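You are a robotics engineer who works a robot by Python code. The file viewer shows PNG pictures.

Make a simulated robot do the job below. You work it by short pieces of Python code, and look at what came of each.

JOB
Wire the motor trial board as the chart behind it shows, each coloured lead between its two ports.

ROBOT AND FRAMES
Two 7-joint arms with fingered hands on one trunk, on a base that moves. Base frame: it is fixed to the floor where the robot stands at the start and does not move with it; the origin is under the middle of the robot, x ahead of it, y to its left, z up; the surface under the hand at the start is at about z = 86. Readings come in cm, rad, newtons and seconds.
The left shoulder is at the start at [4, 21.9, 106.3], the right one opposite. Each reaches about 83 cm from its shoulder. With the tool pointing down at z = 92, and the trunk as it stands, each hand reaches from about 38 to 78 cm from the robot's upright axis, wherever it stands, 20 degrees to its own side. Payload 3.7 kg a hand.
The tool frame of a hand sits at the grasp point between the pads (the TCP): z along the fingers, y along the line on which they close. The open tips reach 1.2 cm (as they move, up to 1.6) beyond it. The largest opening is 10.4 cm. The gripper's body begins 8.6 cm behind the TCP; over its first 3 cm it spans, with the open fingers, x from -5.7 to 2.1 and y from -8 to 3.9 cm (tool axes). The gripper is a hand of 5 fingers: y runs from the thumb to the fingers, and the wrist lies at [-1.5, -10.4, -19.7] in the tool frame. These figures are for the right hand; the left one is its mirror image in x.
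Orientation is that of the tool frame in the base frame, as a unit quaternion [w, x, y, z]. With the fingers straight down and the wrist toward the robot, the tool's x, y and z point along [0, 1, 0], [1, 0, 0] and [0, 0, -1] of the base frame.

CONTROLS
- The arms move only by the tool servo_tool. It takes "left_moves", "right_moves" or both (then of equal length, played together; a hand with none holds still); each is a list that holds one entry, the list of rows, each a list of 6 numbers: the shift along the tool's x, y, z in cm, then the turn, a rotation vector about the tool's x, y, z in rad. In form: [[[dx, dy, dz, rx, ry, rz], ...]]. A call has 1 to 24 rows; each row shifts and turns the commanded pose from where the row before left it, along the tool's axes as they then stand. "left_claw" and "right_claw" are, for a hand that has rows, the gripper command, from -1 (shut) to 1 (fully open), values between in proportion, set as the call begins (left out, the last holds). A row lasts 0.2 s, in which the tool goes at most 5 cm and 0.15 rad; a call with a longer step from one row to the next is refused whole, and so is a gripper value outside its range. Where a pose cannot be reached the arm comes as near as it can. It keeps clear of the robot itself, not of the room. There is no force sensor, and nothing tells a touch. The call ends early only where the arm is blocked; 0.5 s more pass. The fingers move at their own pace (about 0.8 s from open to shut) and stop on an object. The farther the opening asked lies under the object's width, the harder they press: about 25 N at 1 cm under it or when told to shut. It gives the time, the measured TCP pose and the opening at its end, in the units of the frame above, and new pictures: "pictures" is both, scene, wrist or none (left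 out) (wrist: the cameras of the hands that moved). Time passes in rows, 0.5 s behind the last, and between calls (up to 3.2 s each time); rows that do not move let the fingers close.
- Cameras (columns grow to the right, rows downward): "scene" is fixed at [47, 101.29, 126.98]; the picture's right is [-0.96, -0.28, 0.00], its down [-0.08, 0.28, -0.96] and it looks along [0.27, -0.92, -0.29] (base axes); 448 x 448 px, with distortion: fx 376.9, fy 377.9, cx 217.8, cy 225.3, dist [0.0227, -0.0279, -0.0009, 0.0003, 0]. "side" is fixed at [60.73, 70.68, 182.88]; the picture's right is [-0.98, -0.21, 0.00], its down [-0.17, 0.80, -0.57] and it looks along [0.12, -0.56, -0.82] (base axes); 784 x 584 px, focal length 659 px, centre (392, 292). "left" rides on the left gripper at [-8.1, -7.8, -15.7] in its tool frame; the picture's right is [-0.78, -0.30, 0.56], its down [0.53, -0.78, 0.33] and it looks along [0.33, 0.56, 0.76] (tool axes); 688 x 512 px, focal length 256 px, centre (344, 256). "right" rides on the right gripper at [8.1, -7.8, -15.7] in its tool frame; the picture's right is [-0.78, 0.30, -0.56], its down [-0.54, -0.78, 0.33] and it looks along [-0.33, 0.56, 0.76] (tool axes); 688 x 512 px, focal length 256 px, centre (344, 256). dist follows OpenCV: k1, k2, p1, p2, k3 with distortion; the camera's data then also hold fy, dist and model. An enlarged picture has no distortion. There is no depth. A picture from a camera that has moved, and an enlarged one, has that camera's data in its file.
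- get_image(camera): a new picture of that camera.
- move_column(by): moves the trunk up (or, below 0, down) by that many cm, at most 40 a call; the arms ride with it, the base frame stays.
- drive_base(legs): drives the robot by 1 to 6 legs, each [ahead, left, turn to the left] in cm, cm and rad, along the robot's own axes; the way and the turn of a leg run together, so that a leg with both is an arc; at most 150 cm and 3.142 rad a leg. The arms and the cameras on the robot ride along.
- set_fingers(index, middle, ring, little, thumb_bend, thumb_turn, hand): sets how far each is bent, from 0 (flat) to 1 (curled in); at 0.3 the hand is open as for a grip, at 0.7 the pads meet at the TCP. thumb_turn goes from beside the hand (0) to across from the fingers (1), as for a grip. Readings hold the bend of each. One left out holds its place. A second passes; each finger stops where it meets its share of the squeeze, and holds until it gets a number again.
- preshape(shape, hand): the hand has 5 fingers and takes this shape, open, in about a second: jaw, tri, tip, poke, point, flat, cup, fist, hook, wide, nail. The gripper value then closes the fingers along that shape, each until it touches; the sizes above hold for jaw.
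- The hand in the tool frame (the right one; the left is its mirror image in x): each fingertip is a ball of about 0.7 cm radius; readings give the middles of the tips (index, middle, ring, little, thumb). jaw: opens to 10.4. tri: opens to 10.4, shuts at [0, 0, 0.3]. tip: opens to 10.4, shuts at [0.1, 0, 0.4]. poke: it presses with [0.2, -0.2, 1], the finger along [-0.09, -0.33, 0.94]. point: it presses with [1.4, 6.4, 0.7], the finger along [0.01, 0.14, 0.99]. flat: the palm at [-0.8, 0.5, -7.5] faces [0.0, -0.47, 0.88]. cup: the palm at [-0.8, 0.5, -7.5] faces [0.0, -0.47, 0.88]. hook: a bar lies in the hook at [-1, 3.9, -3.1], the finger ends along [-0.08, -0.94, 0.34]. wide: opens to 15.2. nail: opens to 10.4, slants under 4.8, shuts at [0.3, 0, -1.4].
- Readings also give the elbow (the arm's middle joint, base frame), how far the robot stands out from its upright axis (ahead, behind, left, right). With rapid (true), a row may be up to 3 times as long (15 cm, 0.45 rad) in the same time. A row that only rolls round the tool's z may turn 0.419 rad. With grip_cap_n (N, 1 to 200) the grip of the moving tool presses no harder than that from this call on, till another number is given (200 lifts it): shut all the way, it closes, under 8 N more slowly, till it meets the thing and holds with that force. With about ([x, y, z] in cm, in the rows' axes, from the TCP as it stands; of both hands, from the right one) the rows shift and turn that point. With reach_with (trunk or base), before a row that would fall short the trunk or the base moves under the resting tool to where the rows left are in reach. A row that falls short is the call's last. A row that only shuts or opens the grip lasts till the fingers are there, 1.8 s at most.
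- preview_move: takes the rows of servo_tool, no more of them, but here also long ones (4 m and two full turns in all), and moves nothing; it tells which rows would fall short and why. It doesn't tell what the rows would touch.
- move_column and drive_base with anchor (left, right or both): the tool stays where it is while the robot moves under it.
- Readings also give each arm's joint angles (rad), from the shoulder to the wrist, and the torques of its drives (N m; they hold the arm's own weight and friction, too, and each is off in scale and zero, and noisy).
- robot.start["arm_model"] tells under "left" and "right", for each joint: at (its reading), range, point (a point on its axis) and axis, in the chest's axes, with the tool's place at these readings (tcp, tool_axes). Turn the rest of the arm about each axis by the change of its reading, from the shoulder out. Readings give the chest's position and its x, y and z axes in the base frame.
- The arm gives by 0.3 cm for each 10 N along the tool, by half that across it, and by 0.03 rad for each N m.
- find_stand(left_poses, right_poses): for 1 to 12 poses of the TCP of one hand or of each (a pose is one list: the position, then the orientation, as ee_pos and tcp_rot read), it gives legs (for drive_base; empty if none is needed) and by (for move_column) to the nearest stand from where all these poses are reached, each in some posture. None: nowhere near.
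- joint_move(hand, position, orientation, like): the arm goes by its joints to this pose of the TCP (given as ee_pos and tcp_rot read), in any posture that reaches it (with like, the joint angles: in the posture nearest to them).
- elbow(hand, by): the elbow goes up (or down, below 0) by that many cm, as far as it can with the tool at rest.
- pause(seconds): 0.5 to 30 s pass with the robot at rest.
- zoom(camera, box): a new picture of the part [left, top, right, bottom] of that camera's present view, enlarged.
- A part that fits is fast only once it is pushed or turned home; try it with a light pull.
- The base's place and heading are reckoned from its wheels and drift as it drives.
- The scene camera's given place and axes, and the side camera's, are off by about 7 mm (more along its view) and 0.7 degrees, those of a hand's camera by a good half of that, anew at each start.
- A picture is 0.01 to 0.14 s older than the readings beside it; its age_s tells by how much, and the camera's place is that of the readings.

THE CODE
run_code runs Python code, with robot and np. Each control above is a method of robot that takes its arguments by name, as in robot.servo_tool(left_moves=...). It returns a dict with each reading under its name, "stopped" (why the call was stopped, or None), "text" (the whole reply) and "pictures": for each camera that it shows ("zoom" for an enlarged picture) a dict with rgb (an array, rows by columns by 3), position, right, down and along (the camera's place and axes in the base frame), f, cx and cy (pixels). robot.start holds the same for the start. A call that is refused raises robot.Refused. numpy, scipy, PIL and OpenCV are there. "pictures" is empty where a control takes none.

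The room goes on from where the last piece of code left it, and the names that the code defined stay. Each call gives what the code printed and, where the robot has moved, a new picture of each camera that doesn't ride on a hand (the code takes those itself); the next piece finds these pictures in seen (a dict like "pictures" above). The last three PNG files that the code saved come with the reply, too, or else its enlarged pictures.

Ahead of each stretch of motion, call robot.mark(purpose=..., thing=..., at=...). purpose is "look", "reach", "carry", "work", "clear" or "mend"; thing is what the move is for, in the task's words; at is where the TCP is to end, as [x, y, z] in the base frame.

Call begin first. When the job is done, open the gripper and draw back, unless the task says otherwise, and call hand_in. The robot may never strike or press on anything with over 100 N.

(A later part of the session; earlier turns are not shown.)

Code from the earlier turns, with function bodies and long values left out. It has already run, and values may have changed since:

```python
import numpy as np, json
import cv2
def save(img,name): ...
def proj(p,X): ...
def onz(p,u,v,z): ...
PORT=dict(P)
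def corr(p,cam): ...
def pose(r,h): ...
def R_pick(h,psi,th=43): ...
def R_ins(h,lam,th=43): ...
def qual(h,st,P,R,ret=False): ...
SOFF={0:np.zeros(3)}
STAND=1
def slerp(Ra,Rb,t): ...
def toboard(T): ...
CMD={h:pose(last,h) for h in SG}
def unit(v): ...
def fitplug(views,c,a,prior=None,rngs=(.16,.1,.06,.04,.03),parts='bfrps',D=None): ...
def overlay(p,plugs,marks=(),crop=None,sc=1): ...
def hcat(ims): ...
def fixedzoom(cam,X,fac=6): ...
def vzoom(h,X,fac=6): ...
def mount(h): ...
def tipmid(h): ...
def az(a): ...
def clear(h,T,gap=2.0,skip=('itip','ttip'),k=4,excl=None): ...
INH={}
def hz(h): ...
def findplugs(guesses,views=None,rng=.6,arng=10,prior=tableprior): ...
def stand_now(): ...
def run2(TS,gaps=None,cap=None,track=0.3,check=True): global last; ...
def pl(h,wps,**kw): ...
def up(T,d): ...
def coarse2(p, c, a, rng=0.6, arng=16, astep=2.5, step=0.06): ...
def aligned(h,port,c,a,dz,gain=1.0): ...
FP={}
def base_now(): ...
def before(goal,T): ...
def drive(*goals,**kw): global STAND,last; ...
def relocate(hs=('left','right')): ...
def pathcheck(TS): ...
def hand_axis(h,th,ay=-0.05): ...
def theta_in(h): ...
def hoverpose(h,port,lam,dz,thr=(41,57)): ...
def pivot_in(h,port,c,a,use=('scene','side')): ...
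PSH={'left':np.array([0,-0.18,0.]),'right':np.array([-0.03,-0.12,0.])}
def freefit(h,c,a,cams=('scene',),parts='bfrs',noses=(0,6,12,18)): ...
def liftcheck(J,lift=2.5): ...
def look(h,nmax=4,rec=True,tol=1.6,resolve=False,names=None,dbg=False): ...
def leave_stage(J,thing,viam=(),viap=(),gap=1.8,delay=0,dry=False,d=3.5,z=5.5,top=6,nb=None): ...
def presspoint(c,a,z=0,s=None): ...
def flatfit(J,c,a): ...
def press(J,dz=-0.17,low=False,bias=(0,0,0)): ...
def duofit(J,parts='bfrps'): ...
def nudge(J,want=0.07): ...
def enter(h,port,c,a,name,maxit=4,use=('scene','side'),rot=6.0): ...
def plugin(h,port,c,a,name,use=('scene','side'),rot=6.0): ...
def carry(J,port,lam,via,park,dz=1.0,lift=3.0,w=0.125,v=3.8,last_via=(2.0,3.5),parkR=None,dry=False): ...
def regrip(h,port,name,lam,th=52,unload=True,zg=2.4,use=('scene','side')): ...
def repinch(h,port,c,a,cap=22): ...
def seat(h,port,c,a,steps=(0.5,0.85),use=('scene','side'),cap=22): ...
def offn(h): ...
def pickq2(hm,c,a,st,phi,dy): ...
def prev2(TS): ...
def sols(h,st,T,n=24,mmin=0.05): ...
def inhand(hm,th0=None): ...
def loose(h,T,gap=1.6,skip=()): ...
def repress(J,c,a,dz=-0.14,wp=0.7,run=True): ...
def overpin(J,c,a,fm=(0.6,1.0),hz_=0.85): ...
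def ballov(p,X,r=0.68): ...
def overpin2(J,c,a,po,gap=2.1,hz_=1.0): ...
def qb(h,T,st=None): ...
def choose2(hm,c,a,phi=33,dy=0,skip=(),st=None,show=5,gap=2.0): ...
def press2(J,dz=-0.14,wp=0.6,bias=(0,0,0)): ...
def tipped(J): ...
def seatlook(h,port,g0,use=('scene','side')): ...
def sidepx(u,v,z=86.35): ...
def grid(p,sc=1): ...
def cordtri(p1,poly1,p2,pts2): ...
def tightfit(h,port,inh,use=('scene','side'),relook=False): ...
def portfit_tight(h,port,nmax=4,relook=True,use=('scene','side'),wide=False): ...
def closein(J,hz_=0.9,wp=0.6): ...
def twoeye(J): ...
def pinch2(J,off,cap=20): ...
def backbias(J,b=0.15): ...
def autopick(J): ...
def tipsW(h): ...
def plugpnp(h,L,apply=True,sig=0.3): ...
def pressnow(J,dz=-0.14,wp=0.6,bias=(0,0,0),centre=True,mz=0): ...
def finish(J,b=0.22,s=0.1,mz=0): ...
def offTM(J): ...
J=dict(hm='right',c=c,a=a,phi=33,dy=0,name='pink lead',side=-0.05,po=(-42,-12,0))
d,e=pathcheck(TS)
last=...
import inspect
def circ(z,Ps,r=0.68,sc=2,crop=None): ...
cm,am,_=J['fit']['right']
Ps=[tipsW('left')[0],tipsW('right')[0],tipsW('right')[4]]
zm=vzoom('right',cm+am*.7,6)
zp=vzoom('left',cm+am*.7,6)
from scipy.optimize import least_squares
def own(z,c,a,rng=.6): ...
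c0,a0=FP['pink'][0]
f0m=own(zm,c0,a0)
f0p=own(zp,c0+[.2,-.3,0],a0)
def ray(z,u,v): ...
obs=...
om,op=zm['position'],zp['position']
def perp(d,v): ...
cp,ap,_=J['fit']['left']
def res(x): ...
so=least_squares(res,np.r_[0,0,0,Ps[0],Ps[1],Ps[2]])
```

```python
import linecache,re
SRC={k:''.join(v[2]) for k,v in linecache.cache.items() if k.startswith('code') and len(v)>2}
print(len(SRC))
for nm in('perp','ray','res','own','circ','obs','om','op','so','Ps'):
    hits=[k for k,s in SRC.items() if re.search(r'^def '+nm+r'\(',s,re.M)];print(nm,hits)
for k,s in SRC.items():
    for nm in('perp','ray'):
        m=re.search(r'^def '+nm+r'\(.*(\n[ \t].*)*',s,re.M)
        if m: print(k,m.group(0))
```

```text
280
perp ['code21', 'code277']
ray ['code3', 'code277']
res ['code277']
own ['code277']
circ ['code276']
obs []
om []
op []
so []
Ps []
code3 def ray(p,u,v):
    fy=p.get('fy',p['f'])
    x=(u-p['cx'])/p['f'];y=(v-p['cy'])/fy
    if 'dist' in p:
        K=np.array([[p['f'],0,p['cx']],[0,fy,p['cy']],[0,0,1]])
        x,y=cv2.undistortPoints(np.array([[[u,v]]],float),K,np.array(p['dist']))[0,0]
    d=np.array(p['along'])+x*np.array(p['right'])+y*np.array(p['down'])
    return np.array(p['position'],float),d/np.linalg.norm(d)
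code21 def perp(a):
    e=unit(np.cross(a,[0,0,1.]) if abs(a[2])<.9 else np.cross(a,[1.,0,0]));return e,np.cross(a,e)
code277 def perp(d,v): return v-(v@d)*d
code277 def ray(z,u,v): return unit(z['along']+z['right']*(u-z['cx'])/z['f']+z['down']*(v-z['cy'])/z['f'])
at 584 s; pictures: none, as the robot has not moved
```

```python
for k,nm in (('code3','ray'),('code21','perp')):
    exec(re.search(r'^def '+nm+r'\(.*(\n[ \t].*)*',SRC[k],re.M).group(0),globals())
flatfit(J,cm,am);e=[presspoint(*J['fit'][k][:2])-tipsW('left')[0] for k in ('right','left')];print(e,tipsW('left')[0])
if np.linalg.norm(e[0]-e[1])<0.25: ok=finish(J,b=0.04,s=0.05);print(J['off'],J['along'])
```

```text
right [ 54.88 -24.65  86.34] 61.3 [0.59]
left [ 54.92 -24.69  86.34] 64.1 [0.52]
[array([ 0.07, -0.14, -0.91]), array([ 0.01, -0.12, -0.91])] [ 55.96 -22.4   87.71]
presser by [ 0.02 -0.07 -1.05] main by [-0.03  0.05 -0.25]
left t 585.6 at [ 52.39 -16.71  85.76] err [-0.05  0.03  0.  ] [ 0.04 -0.21 -0.1 ] gap 9.58 q [ 1.18  0.39 -1.74  1.85  0.25 -1.18  1.48] chest z 121.17
right t 585.6 at [ 54.86 -24.84  87.27] err [ 0.11 -0.09  0.22] [ 0.14 -0.01  0.01] gap 1.83 q [ 1.24  0.77 -1.73  1.75  0.56 -0.58  1.77] chest z 121.17
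look left 0 -> 0 shift [ 0.09  0.24 -0.14] [0. 0. 0.] rms 0.00
look right 2 -> 2 shift [-0.03  0.31  0.01] [ 0.09 -0.09 -0.2 ] rms 0.65
plug [ 54.92 -24.48  86.72] az 59.3 [0.45] | axis - tips [-0.12  0.11  0.1 ] along 0.67 yaw 2.3 presser [-0.19  0.12  0.61]
[ 54.93 -24.48  86.7 ] az 59.5 nose 16.1 [0.73 0.27] axis-tips [-0.12  0.09  0.08] along 0.68
nose 16.4 az 59.8 [array([0.64]), array([0.57])] planes 32 deg apart axis - tips [-0.13  0.11  0.1 ] along 0.67
right t 587.6 at [ 54.82 -24.85  87.13] err [ 0.07 -0.1   0.08] [0.23 0.05 0.04] gap 0.84 q [ 1.24  0.77 -1.73  1.75  0.56 -0.58  1.77] chest z 121.16
tips [0.1  0.95 0.28] [ 0.12 -1.16  0.21] apart 2.11
right t 588.7 at [ 54.77 -24.81  89.56] err [ 0.02 -0.06  0.01] [ 0.07  0.11 -0.03] gap 0.68 q [ 1.32  0.79 -1.76  1.8   0.62 -0.61  1.77] chest z 121.07
left t 588.7 at [ 50.65 -15.26  89.64] err [-0.18  0.05 -0.12] [ 0.09 -0.06 -0.1 ] gap 9.58 q [ 1.23  0.43 -1.7   2.    0.31 -1.3   1.48] chest z 121.07
tips [0.08 0.8  0.51] [-0.03 -1.25  0.23] apart 2.07
in hand [ 0.43 -0.14  0.79] [ 0.68 -0.01  0.73] th 47 along 0.58 [0.62]
picked True
[-0.12  0.11  0.1 ] 0.6656532647109078
at 589 s; pictures: scene, side, a.png
```

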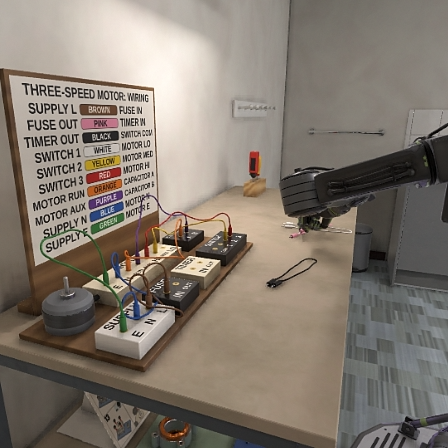

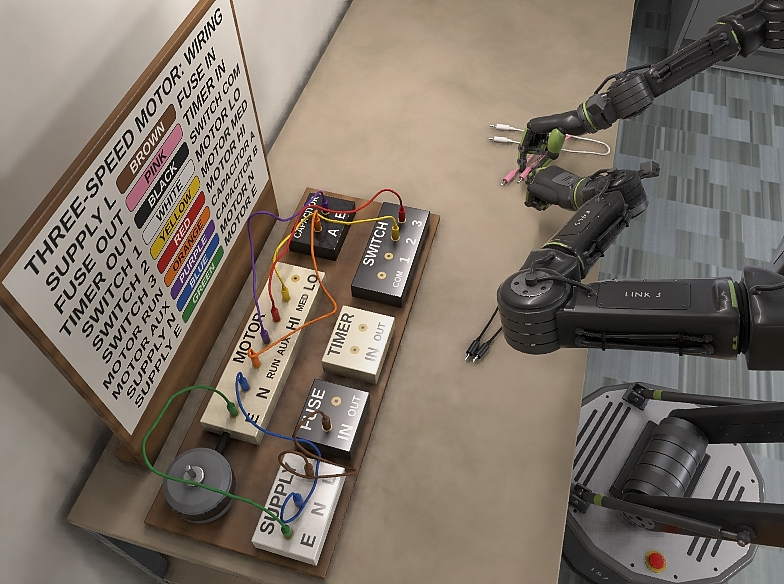

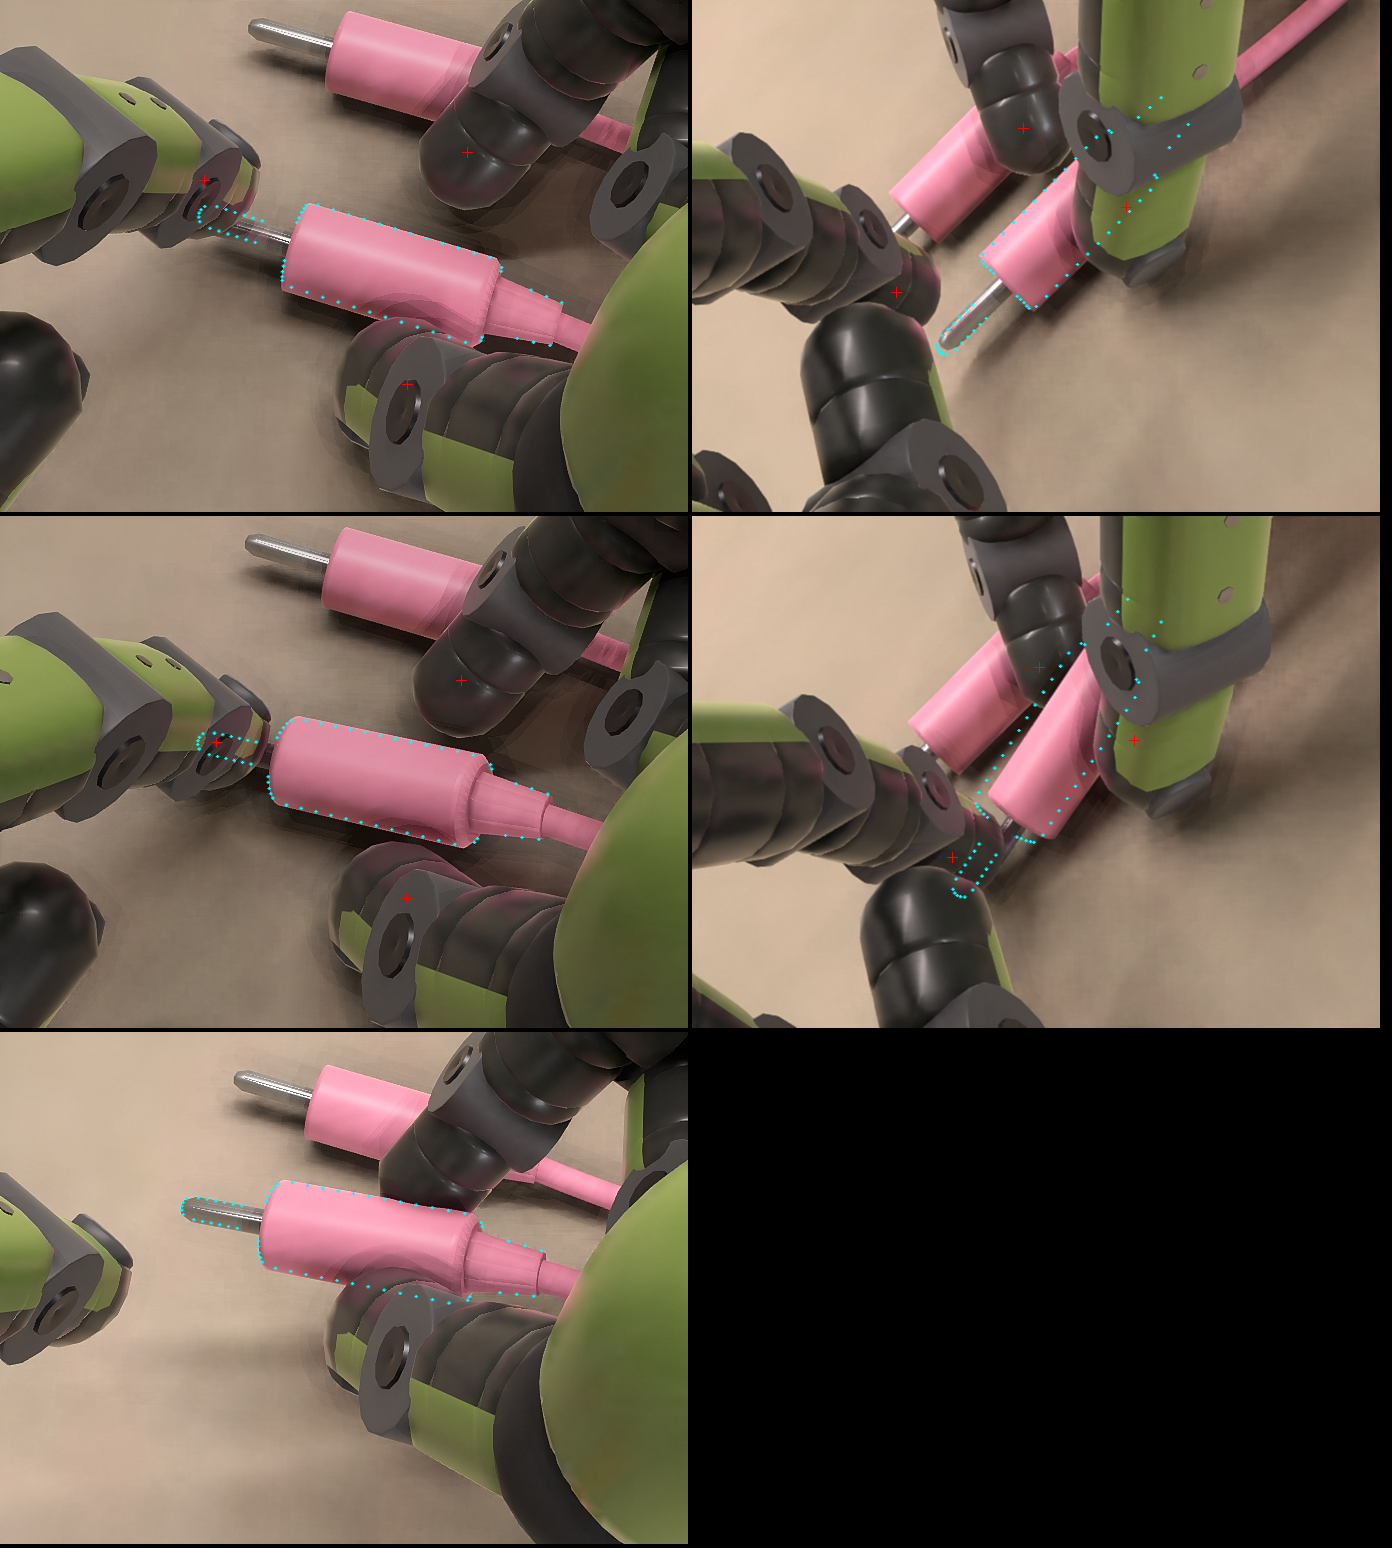

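```python
C=toboard(CMD['right']);print(C[0],stand_now(),base_now(),SOFF)
for p in((53,-47,120),(53,-47,134),(55,-47,134),(50,-30,135),(45,-32,136)):
    print(p,[round(qb('right',(np.array(p,float),R_pick('right',62,t))),2) for t in(10,20,33,45)])
```

```text
[ 54.47 -25.56  89.39] (np.float64(9.62), np.float64(4.47), -23.942708338061735, np.float64(14.809999999999988)) (np.float64(9.395994822247982), np.float64(4.418860522361772), np.float64(-24.169916917404294)) {0: array([ 0.05, -0.21, -0.  ]), 1: array([ 0.27, -0.43, -0.01]), 2: array([ 0.25, -0.26, -0.01]), 3: array([ 0.01, -0.7 , -0.  ]), 4: array([ 0.  , -0.92, -0.01])}
(53, -47, 120) [np.float64(0.75), np.float64(0.87), np.float64(0.94), np.float64(0.93)]
(53, -47, 134) [np.float64(0.5), np.float64(0.51), np.float64(0.54), np.float64(0.58)]
(55, -47, 134) [np.float64(0.37), np.float64(0.38), np.float64(0.42), np.float64(0.48)]
(50, -30, 135) [np.float64(0.52), np.float64(0.57), np.float64(0.7), np.float64(0.82)]
(45, -32, 136) [np.float64(0.46), np.float64(0.52), np.float64(0.61), np.float64(0.73)]
at 589 s; pictures: none, as the robot has not moved
```

```python
MST=(9.4,4.4,13.)
stM=(9.6,4.4,13.,14.8)
for p in((52,42,105),(50,38,104),(55,40,104)):
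    print(p,[round(qual('left',stM,np.array(p,float),R_pick('left',ps,33)),2) for ps in(-100,-125,-150)])
TL=before(MST,(np.array([52,40,104.]),R_pick('left',-120,30)));print(TL[0],qb('left',TL))
C=toboard(CMD['right']);Cl=toboard(CMD['left'])
W={'right':[up(C,[0,-0.5,3.5]),(np.array([54,-33,102.]),C[1]),(np.array([53.5,-47,119.]),C[1])],'left':[up(Cl,[0,1.5,4]),(np.array([56,-2,101.]),slerp(Cl[1],TL[1],.6)),TL]}
n=max(len(pl(h,w,v=3.2)) for h,w in W.items());TS={h:pl(h,w,n=n,v=3.2) for h,w in W.items()};print(n);d,e=pathcheck(TS)
robot.mark(purpose='carry',thing='pink lead, drawn out from under the white lead',at=[53.5,-47,119])
ok=run2(TS)
z=robot.zoom(camera='side',box=[440,40,680,220])['pictures']['zoom'];save(z['rgb'],'a.png')
z=robot.zoom(camera='scene',box=[250,110,400,260])['pictures']['zoom'];save(z['rgb'],'b.png');print(last['right_fingertips'])
```

```text
(52, 42, 105) [np.float64(0.87), np.float64(0.61), np.float64(0.37)]
(50, 38, 104) [np.float64(0.75), np.float64(0.69), np.float64(0.52)]
(55, 40, 104) [np.float64(0.92), np.float64(0.62), np.float64(0.3)]
[ 64.85   7.05 104.  ] 0.7395758596701019
13
  hands apart min [8.6 3. ] at [0 0] room {'right': ((5.48, 'iDIP', 'table'), 0), 'left': ((7.18, 'mDIP', 'table'), 0)}
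right t 592.5 at [ 53.65 -46.19 119.16] err [-0.26 -0.01 -0.01] [0.08 0.09 0.03] gap 0.74 q [ 1.88  0.99 -1.61  1.31  1.88 -1.01  0.57] chest z 121.51
left t 592.5 at [ 65.04   7.96 104.06] err [ 0.15  0.02 -0.09] [ 0.07 -0.02  0.07] gap 9.58 q [ 1.44  1.07 -1.41  1.41  2.21 -1.19 -0.36] chest z 121.51
[[0.13, 1.02, 0.48], [-0.83, -0.19, -5.86], [-2.53, -0.34, -6.55], [-3.76, -0.56, -7.21], [0.14, -1.2, 0.33]]
at 593 s; pictures: scene, side, a.png, b.png
```

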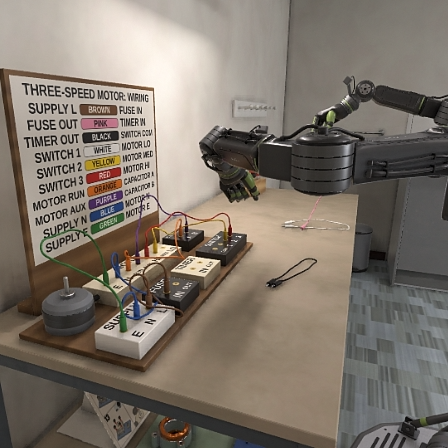

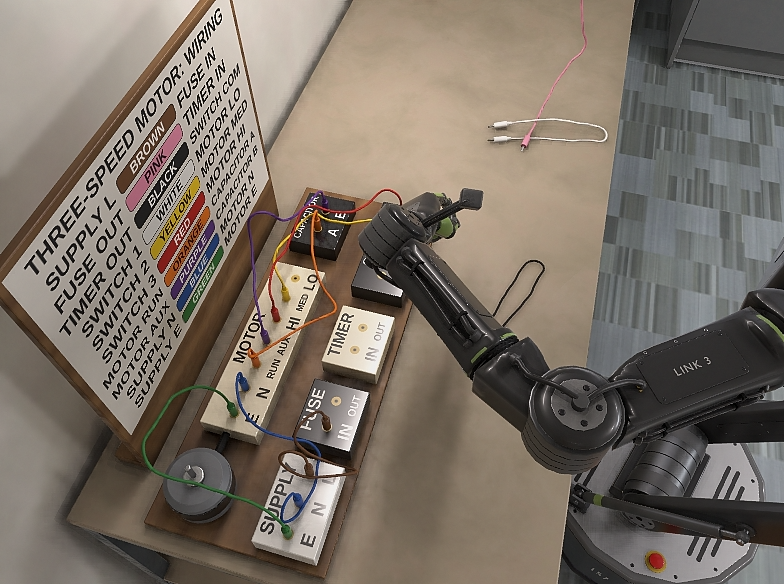

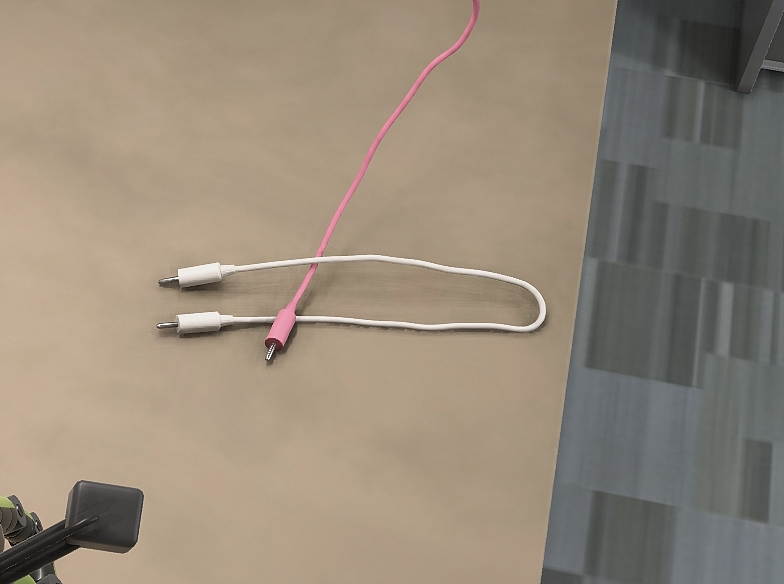

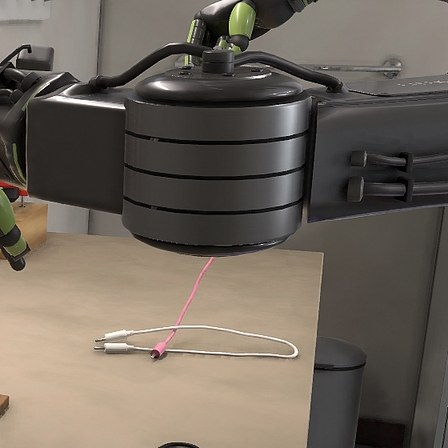

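```python
C=toboard(CMD['right'])
for p in((52,-57,124),(51,-60,126),(50,-58,131),(50,-55,135),(52,-54,134)):
    print(p,[round(qb('right',(np.array(p,float),R_pick('right',ps,t))),2) for ps,t in((62,33),(50,33),(62,45))])
W=[(np.array([52,-56,124.]),C[1]),(np.array([51,-56,133.]),C[1])]
robot.mark(purpose='carry',thing='pink lead, drawn out from under the white lead',at=[51,-56,133])
ok=run2({'right':pl('right',W,v=2.2)})
z=robot.zoom(camera='side',box=[440,0,680,180])['pictures']['zoom'];save(z['rgb'],'a.png')
z=robot.zoom(camera='scene',box=[250,110,400,260])['pictures']['zoom'];save(z['rgb'],'b.png');print(last['right_fingertips'])
```

```text
(52, -57, 124) [np.float64(0.33), np.float64(0.61), np.float64(0.27)]
(51, -60, 126) [-1, np.float64(0.39), -1]
(50, -58, 131) [np.float64(-0.13), np.float64(0.4), -1]
(50, -55, 135) [np.float64(0.03), np.float64(0.43), np.float64(0.05)]
(52, -54, 134) [np.float64(0.06), np.float64(0.44), np.float64(0.08)]
right t 595.5 at [ 51.37 -55.26 133.1 ] err [-0.09 -0.07 -0.07] [0.06 0.06 0.02] gap 0.84 q [ 2.09  0.6  -1.53  0.29  1.99 -1.5   0.06] chest z 121.43
[[0.18, 0.89, 0.42], [-0.83, -0.19, -5.86], [-2.53, -0.34, -6.55], [-3.76, -0.56, -7.21], [0.13, -1.28, 0.2]]
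at 597 s; pictures: scene, side, a.png, b.png
```

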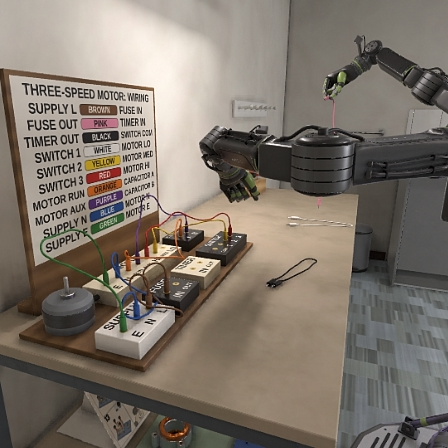

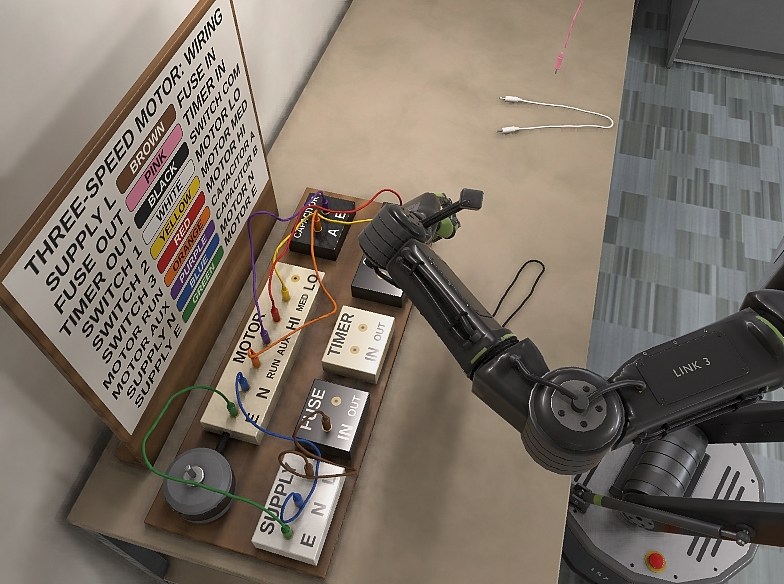

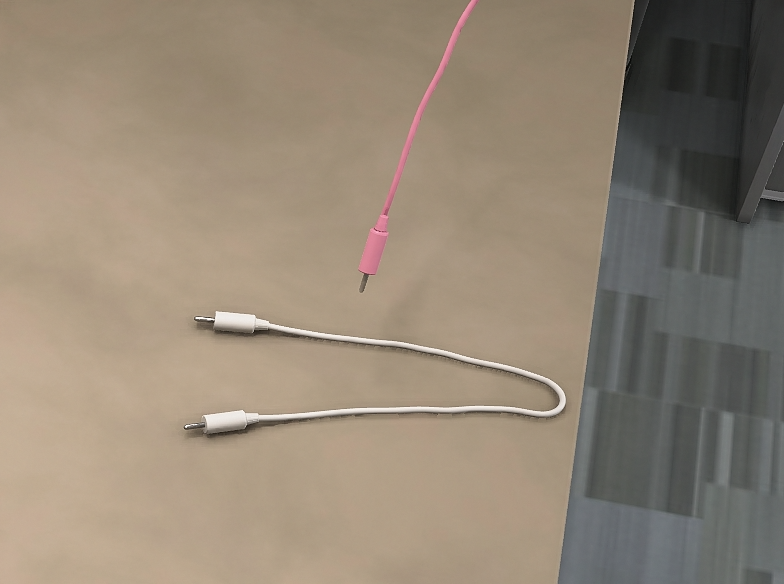

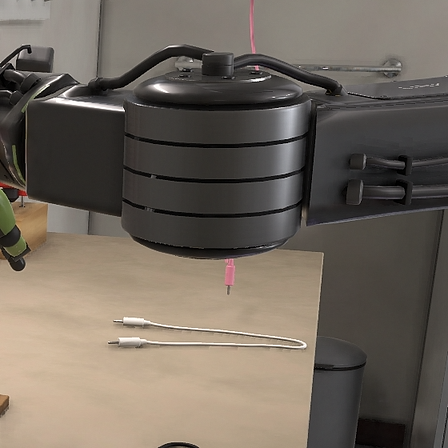

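```python
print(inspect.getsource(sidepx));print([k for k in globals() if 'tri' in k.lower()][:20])
zs=corr(robot.zoom(camera='side',box=[440,0,680,180])['pictures']['zoom'],'side');zc=corr(robot.zoom(camera='scene',box=[250,110,400,260])['pictures']['zoom'],'scene')
def tri2(ps,uvs):
    A_=np.zeros((3,3));b_=np.zeros(3);R_=[]
    for p,(u,v) in zip(ps,uvs):
        o,d=ray(p,u,v);M_=np.eye(3)-np.outer(d,d);A_+=M_;b_+=M_@o;R_.append((M_,o))
    X=np.linalg.solve(A_,b_);return X,[round(float(np.linalg.norm(M_@(X-o))),2) for M_,o in R_]
print('tip',tri2([zs,zc],[(362,292),(228,295)]),'centre',tri2([zs,zc],[(373,252),(230,275)]),toboard(CMD['right'])[0])
g=[onz(zs,235,323,86.35),onz(zs,224,422,86.35),onz(zs,565,402,86)];print(g)
out,im=findplugs([(g[0][0],g[0][1],-15),(g[1][0],g[1][1],0)],arng=20);save(im,'a.png');FP['white']=out
```

```text
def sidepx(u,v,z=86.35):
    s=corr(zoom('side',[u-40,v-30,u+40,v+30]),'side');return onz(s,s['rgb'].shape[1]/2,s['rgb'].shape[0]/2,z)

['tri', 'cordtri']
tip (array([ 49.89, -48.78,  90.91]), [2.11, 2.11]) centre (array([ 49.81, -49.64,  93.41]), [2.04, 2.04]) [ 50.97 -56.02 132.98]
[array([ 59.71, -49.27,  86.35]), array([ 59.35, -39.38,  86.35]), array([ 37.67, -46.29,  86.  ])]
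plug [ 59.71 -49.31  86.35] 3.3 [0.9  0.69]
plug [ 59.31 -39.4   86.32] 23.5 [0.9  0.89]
at 603 s; pictures: a.png
```

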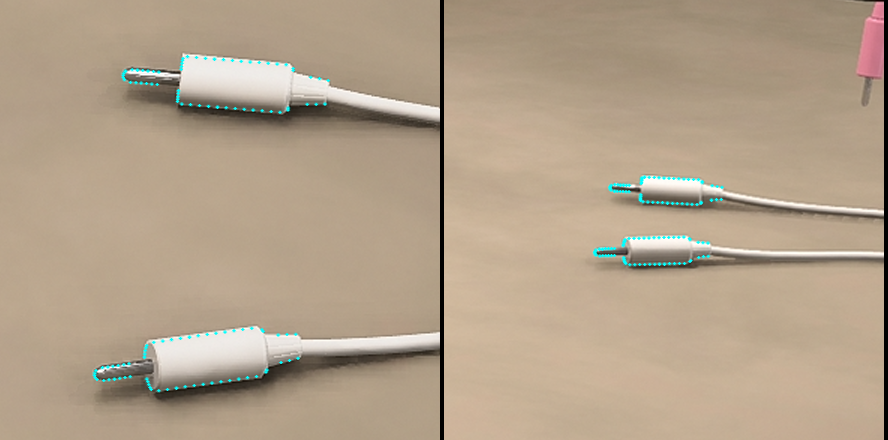

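```python
zs=corr(robot.zoom(camera='side',box=[470,0,650,135])['pictures']['zoom'],'side');zc=corr(robot.zoom(camera='scene',box=[250,40,430,220])['pictures']['zoom'],'scene')
save(hcat([zs['rgb'],zc['rgb']]),'a.png')
r=robot.get_image(camera='right')['pictures']['right'];save(r['rgb'],'b.png')
```

```text
at 608 s; pictures: a.png, b.png
```

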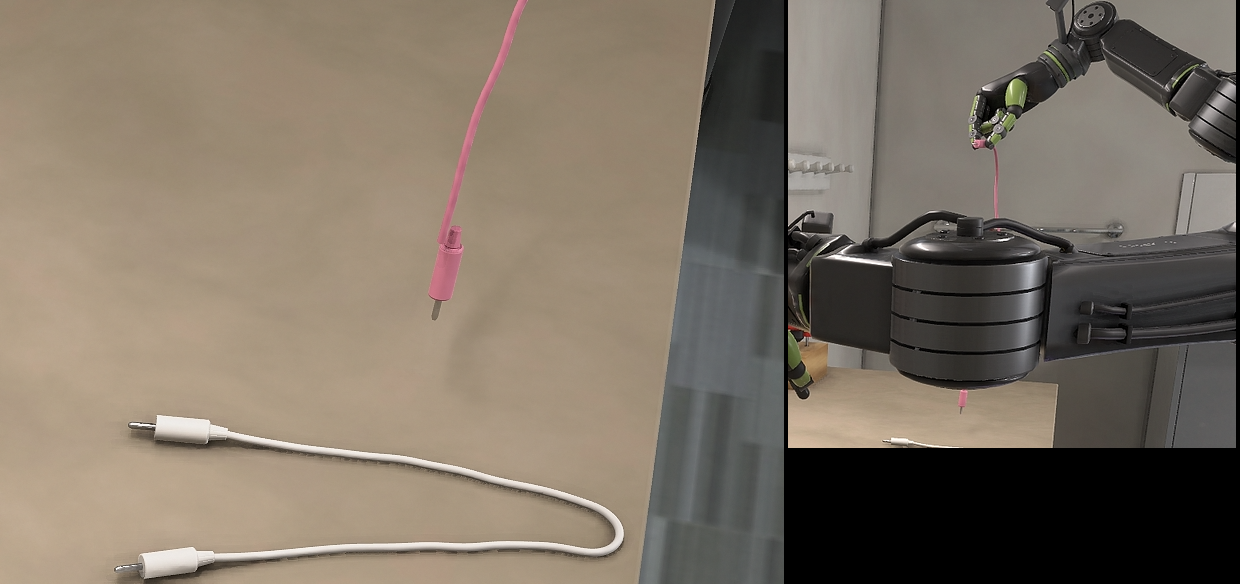

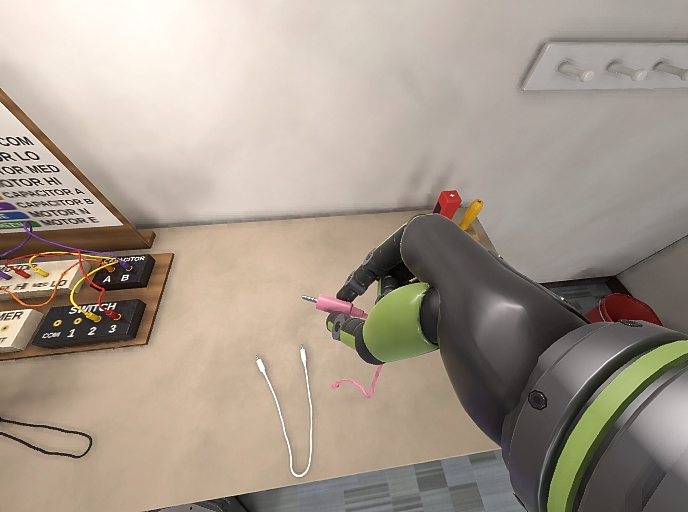

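```python
o,d=ray(zs,435,320)
for y in(-56,-60,-64): print(o+d*(y-o[1])/d[1])
T1=before(MST,(np.array([61,-3,137.]),R_pick('right',110,30)));print(T1[0],qb('right',T1),az(T1[1][:,1]))
for hd in(8,13,18):
    st=(9.6,4.4,hd,14.8)
    for port in('TIM_IN','TIM_OUT','SW_COM'):
        print(hd,port,[(l,round(float(qual('right',st,*up(hoverpose('right',port,l,0),-1.5))),2)) for l in(145,152,160,168,176)])
    print(hd,'FUSE_OUT left',[(l,round(float(qual('left',st,PORT['FUSE_OUT']+[0,0,2.3],R_ins('left',l,46))),2)) for l in(180,190,200,210)])
for l in(145,152,160,168,176): print(l,clear('right',up(hoverpose('right','TIM_IN',l,0),-1.5),1.7,k=3))
```

```text
[ 48.21 -56.    89.82]
[ 47.81 -60.    86.91]
[ 47.42 -64.    83.99]
[ 46.04 -32.65 137.  ] 0.6037857811271072 -17.1699169174043
8 TIM_IN [(145, 0.17), (152, 0.26), (160, 0.33), (168, 0.39), (176, 0.43)]
8 TIM_OUT [(145, 0.37), (152, 0.43), (160, 0.5), (168, 0.55), (176, 0.58)]
8 SW_COM [(145, 0.74), (152, 0.79), (160, 0.84), (168, 0.88), (176, 0.91)]
8 FUSE_OUT left [(180, 0.37), (190, 0.57), (200, 0.7), (210, 0.78)]
13 TIM_IN [(145, 0.35), (152, 0.42), (160, 0.49), (168, 0.54), (176, 0.58)]
13 TIM_OUT [(145, 0.51), (152, 0.58), (160, 0.64), (168, 0.69), (176, 0.73)]
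13 SW_COM [(145, 0.86), (152, 0.92), (160, 0.97), (168, 1.02), (176, 1.04)]
13 FUSE_OUT left [(180, 0.11), (190, 0.4), (200, 0.55), (210, 0.64)]
18 TIM_IN [(145, 0.5), (152, 0.57), (160, 0.63), (168, 0.69), (176, 0.73)]
18 TIM_OUT [(145, 0.65), (152, 0.71), (160, 0.77), (168, 0.83), (176, 0.87)]
18 SW_COM [(145, 0.95), (152, 0.96), (160, 0.94), (168, 0.95), (176, 0.98)]
18 FUSE_OUT left [(180, -1.0), (190, 0.14), (200, 0.37), (210, 0.48)]
145 [(1.05, 'ttip', 'TIM_OUT'), (1.14, 'itip', 'TIM_OUT'), (1.96, 'iDIP', 'TIM_OUT')]
152 [(1.05, 'ttip', 'TIM_OUT'), (1.14, 'itip', 'TIM_OUT'), (1.96, 'iDIP', 'TIM_OUT')]
160 [(1.05, 'ttip', 'TIM_OUT'), (1.14, 'itip', 'TIM_OUT'), (1.96, 'iDIP', 'TIM_OUT')]
168 [(1.05, 'ttip', 'TIM_OUT'), (1.14, 'itip', 'TIM_OUT'), (1.96, 'iDIP', 'TIM_OUT')]
176 [(1.05, 'ttip', 'TIM_OUT'), (1.14, 'itip', 'TIM_OUT'), (1.96, 'iDIP', 'TIM_OUT')]
at 608 s; pictures: none, as the robot has not moved
```

```python
MST=(9.3,4.3,12.)
T1=before(MST,(np.array([61,-3,138.]),R_pick('right',110,30)));C=toboard(CMD['right'])
robot.mark(purpose='carry',thing='pink lead to TIMER IN',at=[61,-3,138])
ok=run2({'right':pl('right',[(np.array([49.3,-51,137.]),slerp(C[1],T1[1],.2)),T1],v=2.0)})
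if ok: ok=drive(MST)
print(last['right_fingertips'],last['chest position'],last['chest axes'])
```

```text
right t 613.2 at [ 46.91 -31.33 138.07] err [-0.21 -0.13 -0.09] [ 0.21 -0.07  0.03] gap 0.77 q [ 2.28  0.83 -1.51  1.39  2.01 -1.4   0.75] chest z 121.33
legs [[-0.08 -0.13  0.63]]
t 615.8 stopped None [8.81, 4.86, 0.206]
[[0.18, 0.89, 0.42], [-0.83, -0.19, -5.86], [-2.53, -0.34, -6.55], [-3.76, -0.56, -7.21], [0.22, -1.17, 0.26]] [9.54, 4.63, 121.35] [[0.9796, 0.2011, -0.0024], [-0.2011, 0.9796, 0.0], [0.0023, 0.0005, 1.0]]
at 616 s; pictures: scene, side
```

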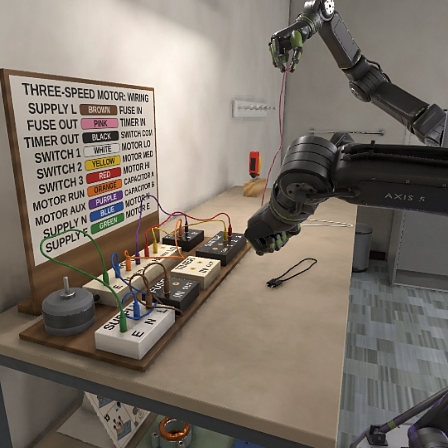

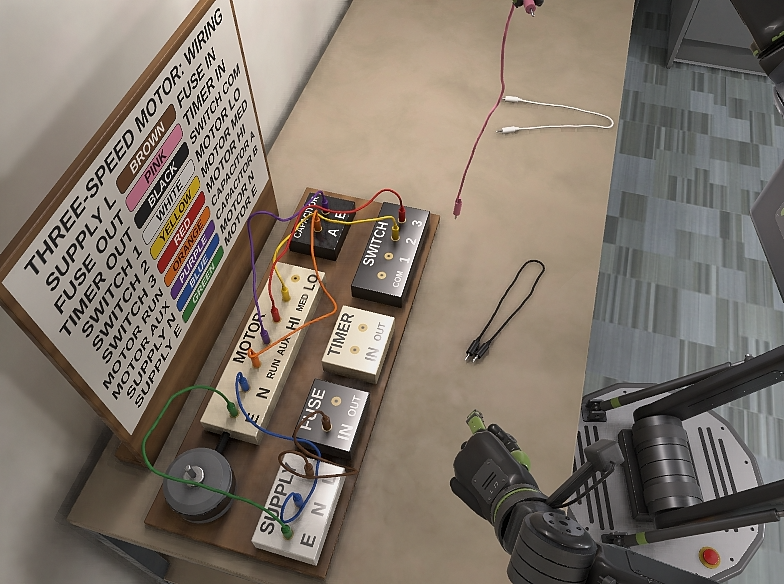

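```python
print(relocate(),SOFF[STAND],base_now(),stand_now())
print(toboard(CMD['right'])[0],toboard(CMD['left'])[0])
ims=[robot.zoom(camera='side',box=[400,130,560,290])['pictures']['zoom']['rgb'] for i in range(2)]
save(hcat(ims),'a.png');save(hcat([robot.get_image(camera=k)['pictures'][k]['rgb'] for k in ('left','right')]),'b.png')
```

```text
rings 19 matched 18.5 turn 0.5 shift [0. 0.]
rms 0.92 N 64
left [-0.17 -0.18 -0.08] [ 0.07 -0.18 -0.34] +- [0.02 0.03 0.05]
right [-0.2  -0.28 -0.18] [ 0.01 -0.22  0.29] +- [0.06 0.05 0.07]
GZ -0.15 [0. 0. 0.] +- [0.03 0.   0.   0.  ] stand [ 0.01 -0.9 ] -0.2 last e [-0.02 -0.02 -0.03] [-0.03  0.04 -0.01]
True [ 0.01 -0.9  -0.  ] (np.float64(8.727850413045067), np.float64(4.24263009824705), np.float64(11.598164394342893)) (np.float64(9.54), np.float64(4.63), 11.600954012671561, np.float64(15.08999999999999))
[ 60.71  -3.76 137.83] [ 52.75  38.67 103.93]
at 634 s; pictures: a.png, b.png
```

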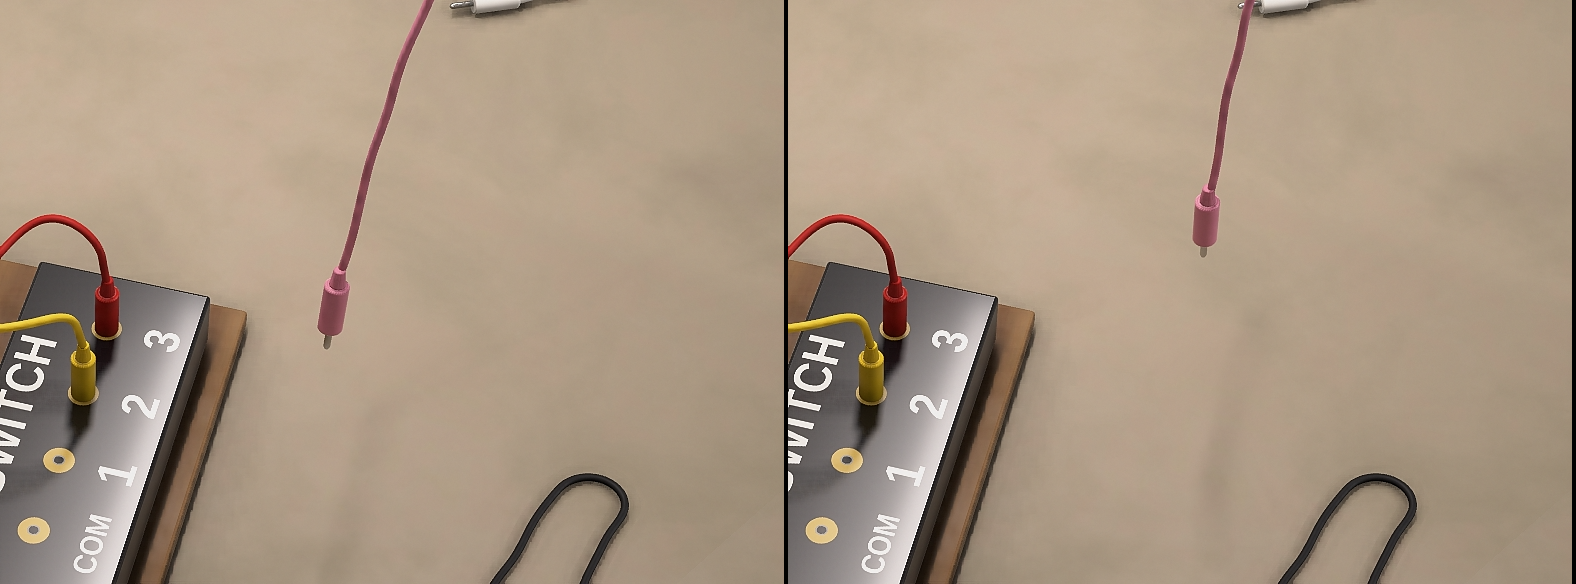

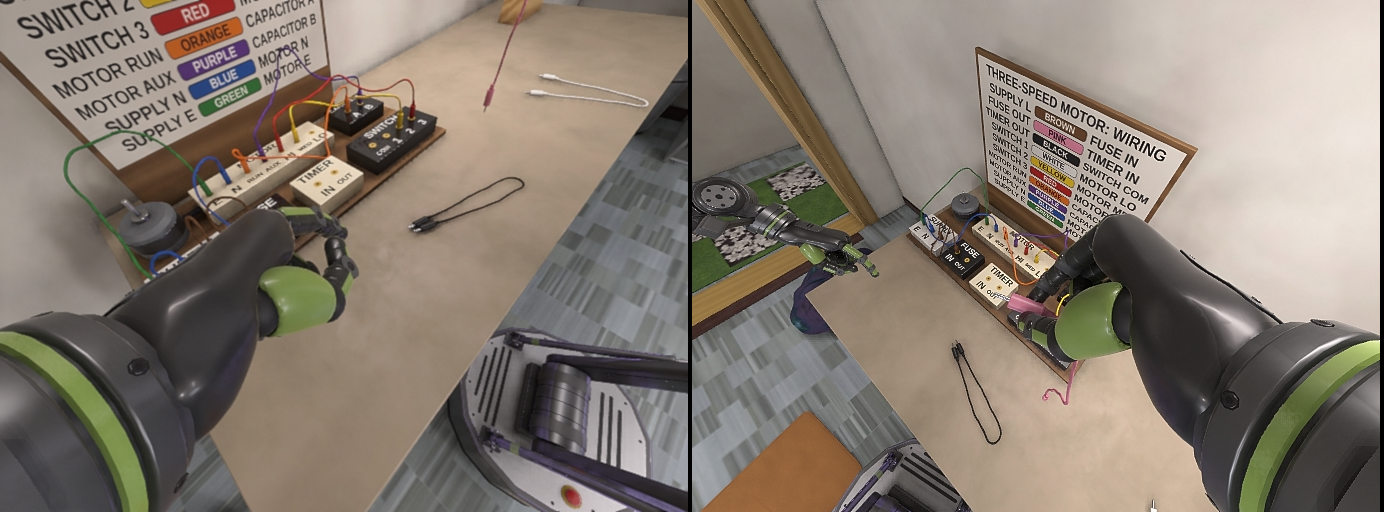

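```python
h='right';z=hz(h);o,R=mount(h);q=dict(z);q['position']=o;q['right'],q['down'],q['along']=R.T
tm=tipmid(h);ct,at=coarse2(q,*INH[h],.45,14)
ct,at,inl=fitplug([q],ct,at,prior=lambda cc,aa:[(cc-tm)[1]/0.08,aa[1]/0.1],rngs=(.12,.08,.05,.03));print(ct,at,inl,np.degrees(np.arctan2(at[2],at[0])),tm,INH[h])
save(overlay(q,[(ct,at),INH[h]]),'a.png')
zs=corr(robot.zoom(camera='side',box=[400,130,560,290])['pictures']['zoom'],'side')
for uv in((327,345),(415,255),(371,300)):
    o,d=ray(zs,*uv);print([np.round(o+d*(y-o[1])/d[1],1) for y in(-6,-8)])
J['name']='pink lead'
carry(J,'TIM_IN',166,via=[((58.5,4,132.5),.1),((61,8.5,125),.2),((66,15,113),.55),((72,20,102),.9)],park=None,lift=0,v=2.8,dry=True)
```

```text
[ 0.58 -0.18  0.6 ] [0.65 0.17 0.74] [0.52] 48.80979819334565 [ 0.2  -0.14  0.34] (array([ 0.43, -0.14,  0.79]), array([ 0.68, -0.01,  0.73]))
[array([64.7, -6. , 93. ]), array([64.8, -8. , 90.6])]
[array([ 61.2,  -6. , 100.1]), array([61.2, -8. , 97.9])]
[array([62.9, -6. , 96.6]), array([63. , -8. , 94.4])]
clear at seat [(1.11, 'ttip', 'TIM_OUT'), (1.27, 'itip', 'TIM_OUT'), (2.13, 'iDIP', 'TIM_OUT')] q 0.52
rows 21
  hands apart min [13.2 13.1] at [17 17] room {'right': ((3.54, 'ttip', 'TIM_OUT'), 20)}
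not run
at 641 s; pictures: scene, side, a.png
```

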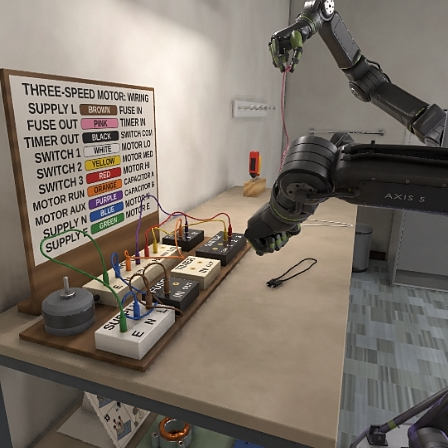

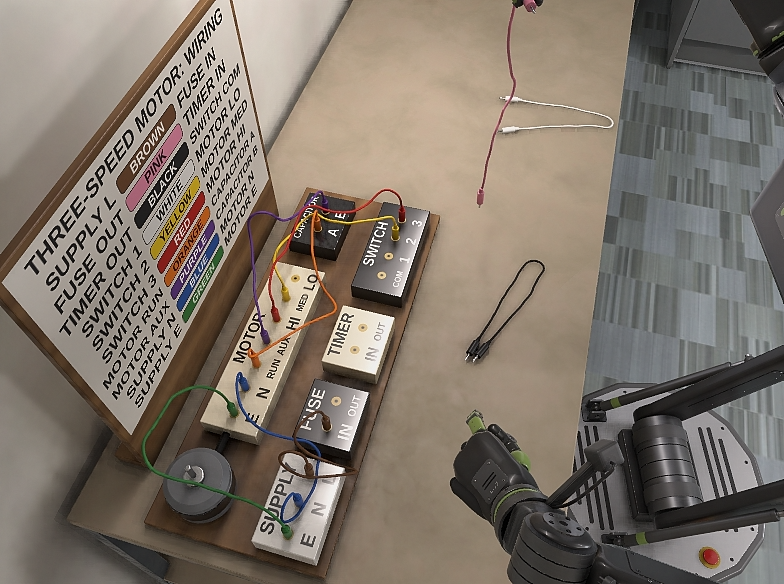

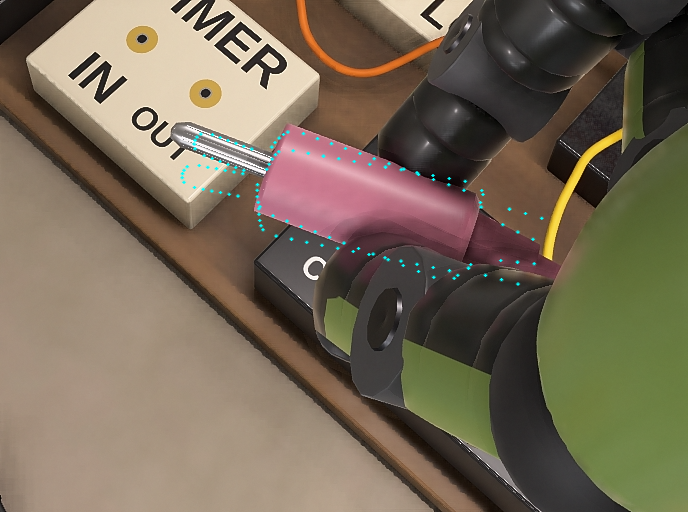

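```python
z=hz(h);o,R=mount(h);q=dict(z);q['position']=o;q['right'],q['down'],q['along']=R.T
tm=np.array([0.12,-0.15,0.36]);outs=[]
for th0 in(15,25,35,45):
    at=hand_axis(h,th0);ct=tm+0.6*at;ct,at=coarse2(q,ct,at,.45,8)
    ct,at,inl=fitplug([q],ct,at,prior=lambda cc,aa:np.r_[((cc-tm)-((cc-tm)@aa)*aa)/0.08,(aa[1]+0.03)/0.05],rngs=(.12,.08,.05,.03));d=ct-tm
    print(th0,ct,at,inl,'th %.0f'%np.degrees(np.arctan2(at[2],at[0])),d-(d@at)*at,d@at);outs.append((inl[0],ct,at))
_,ct,at=max(outs,key=lambda t:t[0]);save(overlay(q,[(ct,at)]),'a.png')
P=toboard(pose(last,h));X=P[0]
zz=[fixedzoom('scene',X),corr(robot.zoom(camera='side',box=[470,0,600,97])['pictures']['zoom'],'side')]
save(hcat([overlay(p,[(P[0]+P[1]@ct,P[1]@at)]) for p in zz]),'b.png')
```

```text
15 [ 0.6  -0.12  0.58] [ 0.92 -0.01  0.39] [0.67] th 23 [-0.    0.03  0.01] 0.5310996762755481
25 [ 0.59 -0.17  0.45] [ 0.97 -0.09  0.24] [0.57] th 14 [ 0.01  0.02 -0.02] 0.4796657483443815
35 [ 0.57 -0.12  0.56] [0.9  0.   0.44] [0.67] th 26 [ 0.01  0.03 -0.02] 0.4941413708873811
45 [ 0.58 -0.15  0.53] [ 0.9  -0.01  0.44] [0.56] th 26 [ 0.02  0.   -0.05] 0.48943259555669355
at 649 s; pictures: a.png, b.png
```

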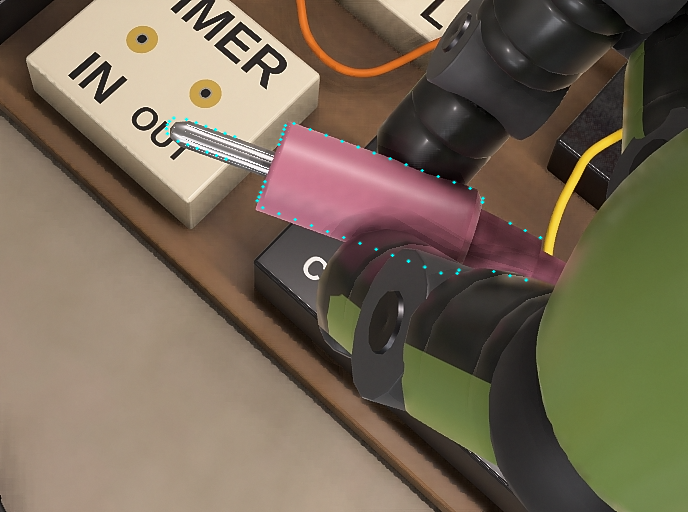

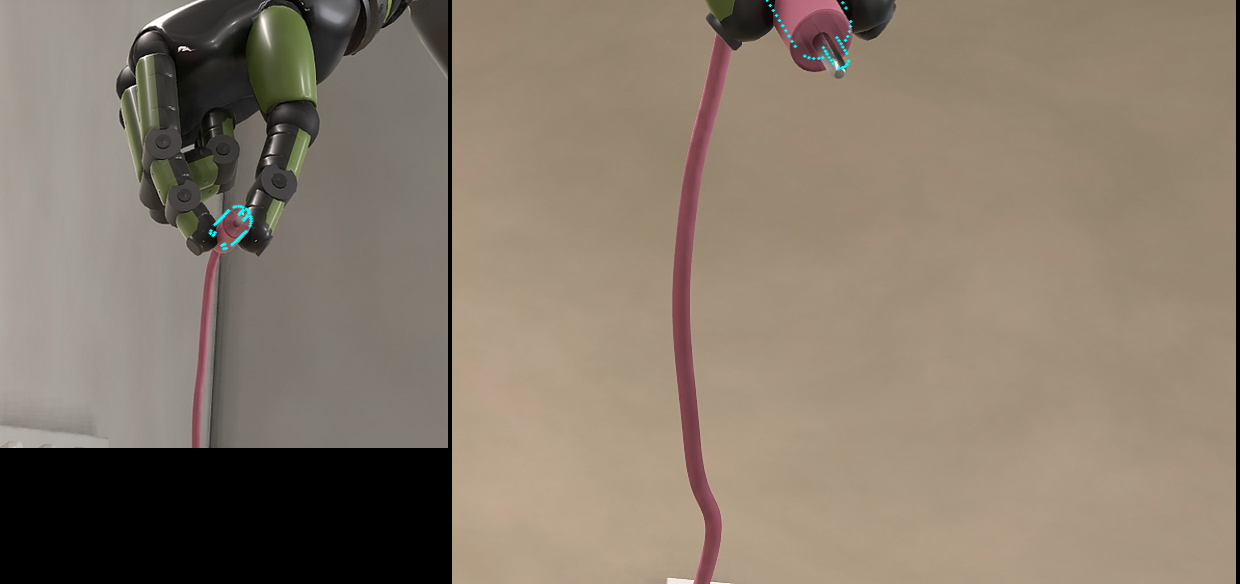

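```python
INH[h]=(ct,at)
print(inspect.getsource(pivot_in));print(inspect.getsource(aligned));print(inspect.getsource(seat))
for t in(20,25,30,35,41):
    for l in(160,175,190):
        T=up(hoverpose(h,'TIM_IN',l,0,thr=(t,t+1)),-1.5);print(t,l,round(float(qb(h,T)),2),clear(h,T,1.2,k=3),np.round(T[0]+T[1]@[8.1,-7.8,-15.7],1))
```

```text
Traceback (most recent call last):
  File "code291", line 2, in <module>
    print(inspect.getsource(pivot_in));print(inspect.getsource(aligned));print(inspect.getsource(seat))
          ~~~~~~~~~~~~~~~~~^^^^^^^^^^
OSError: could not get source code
at 649 s; pictures: none, as the robot has not moved
```

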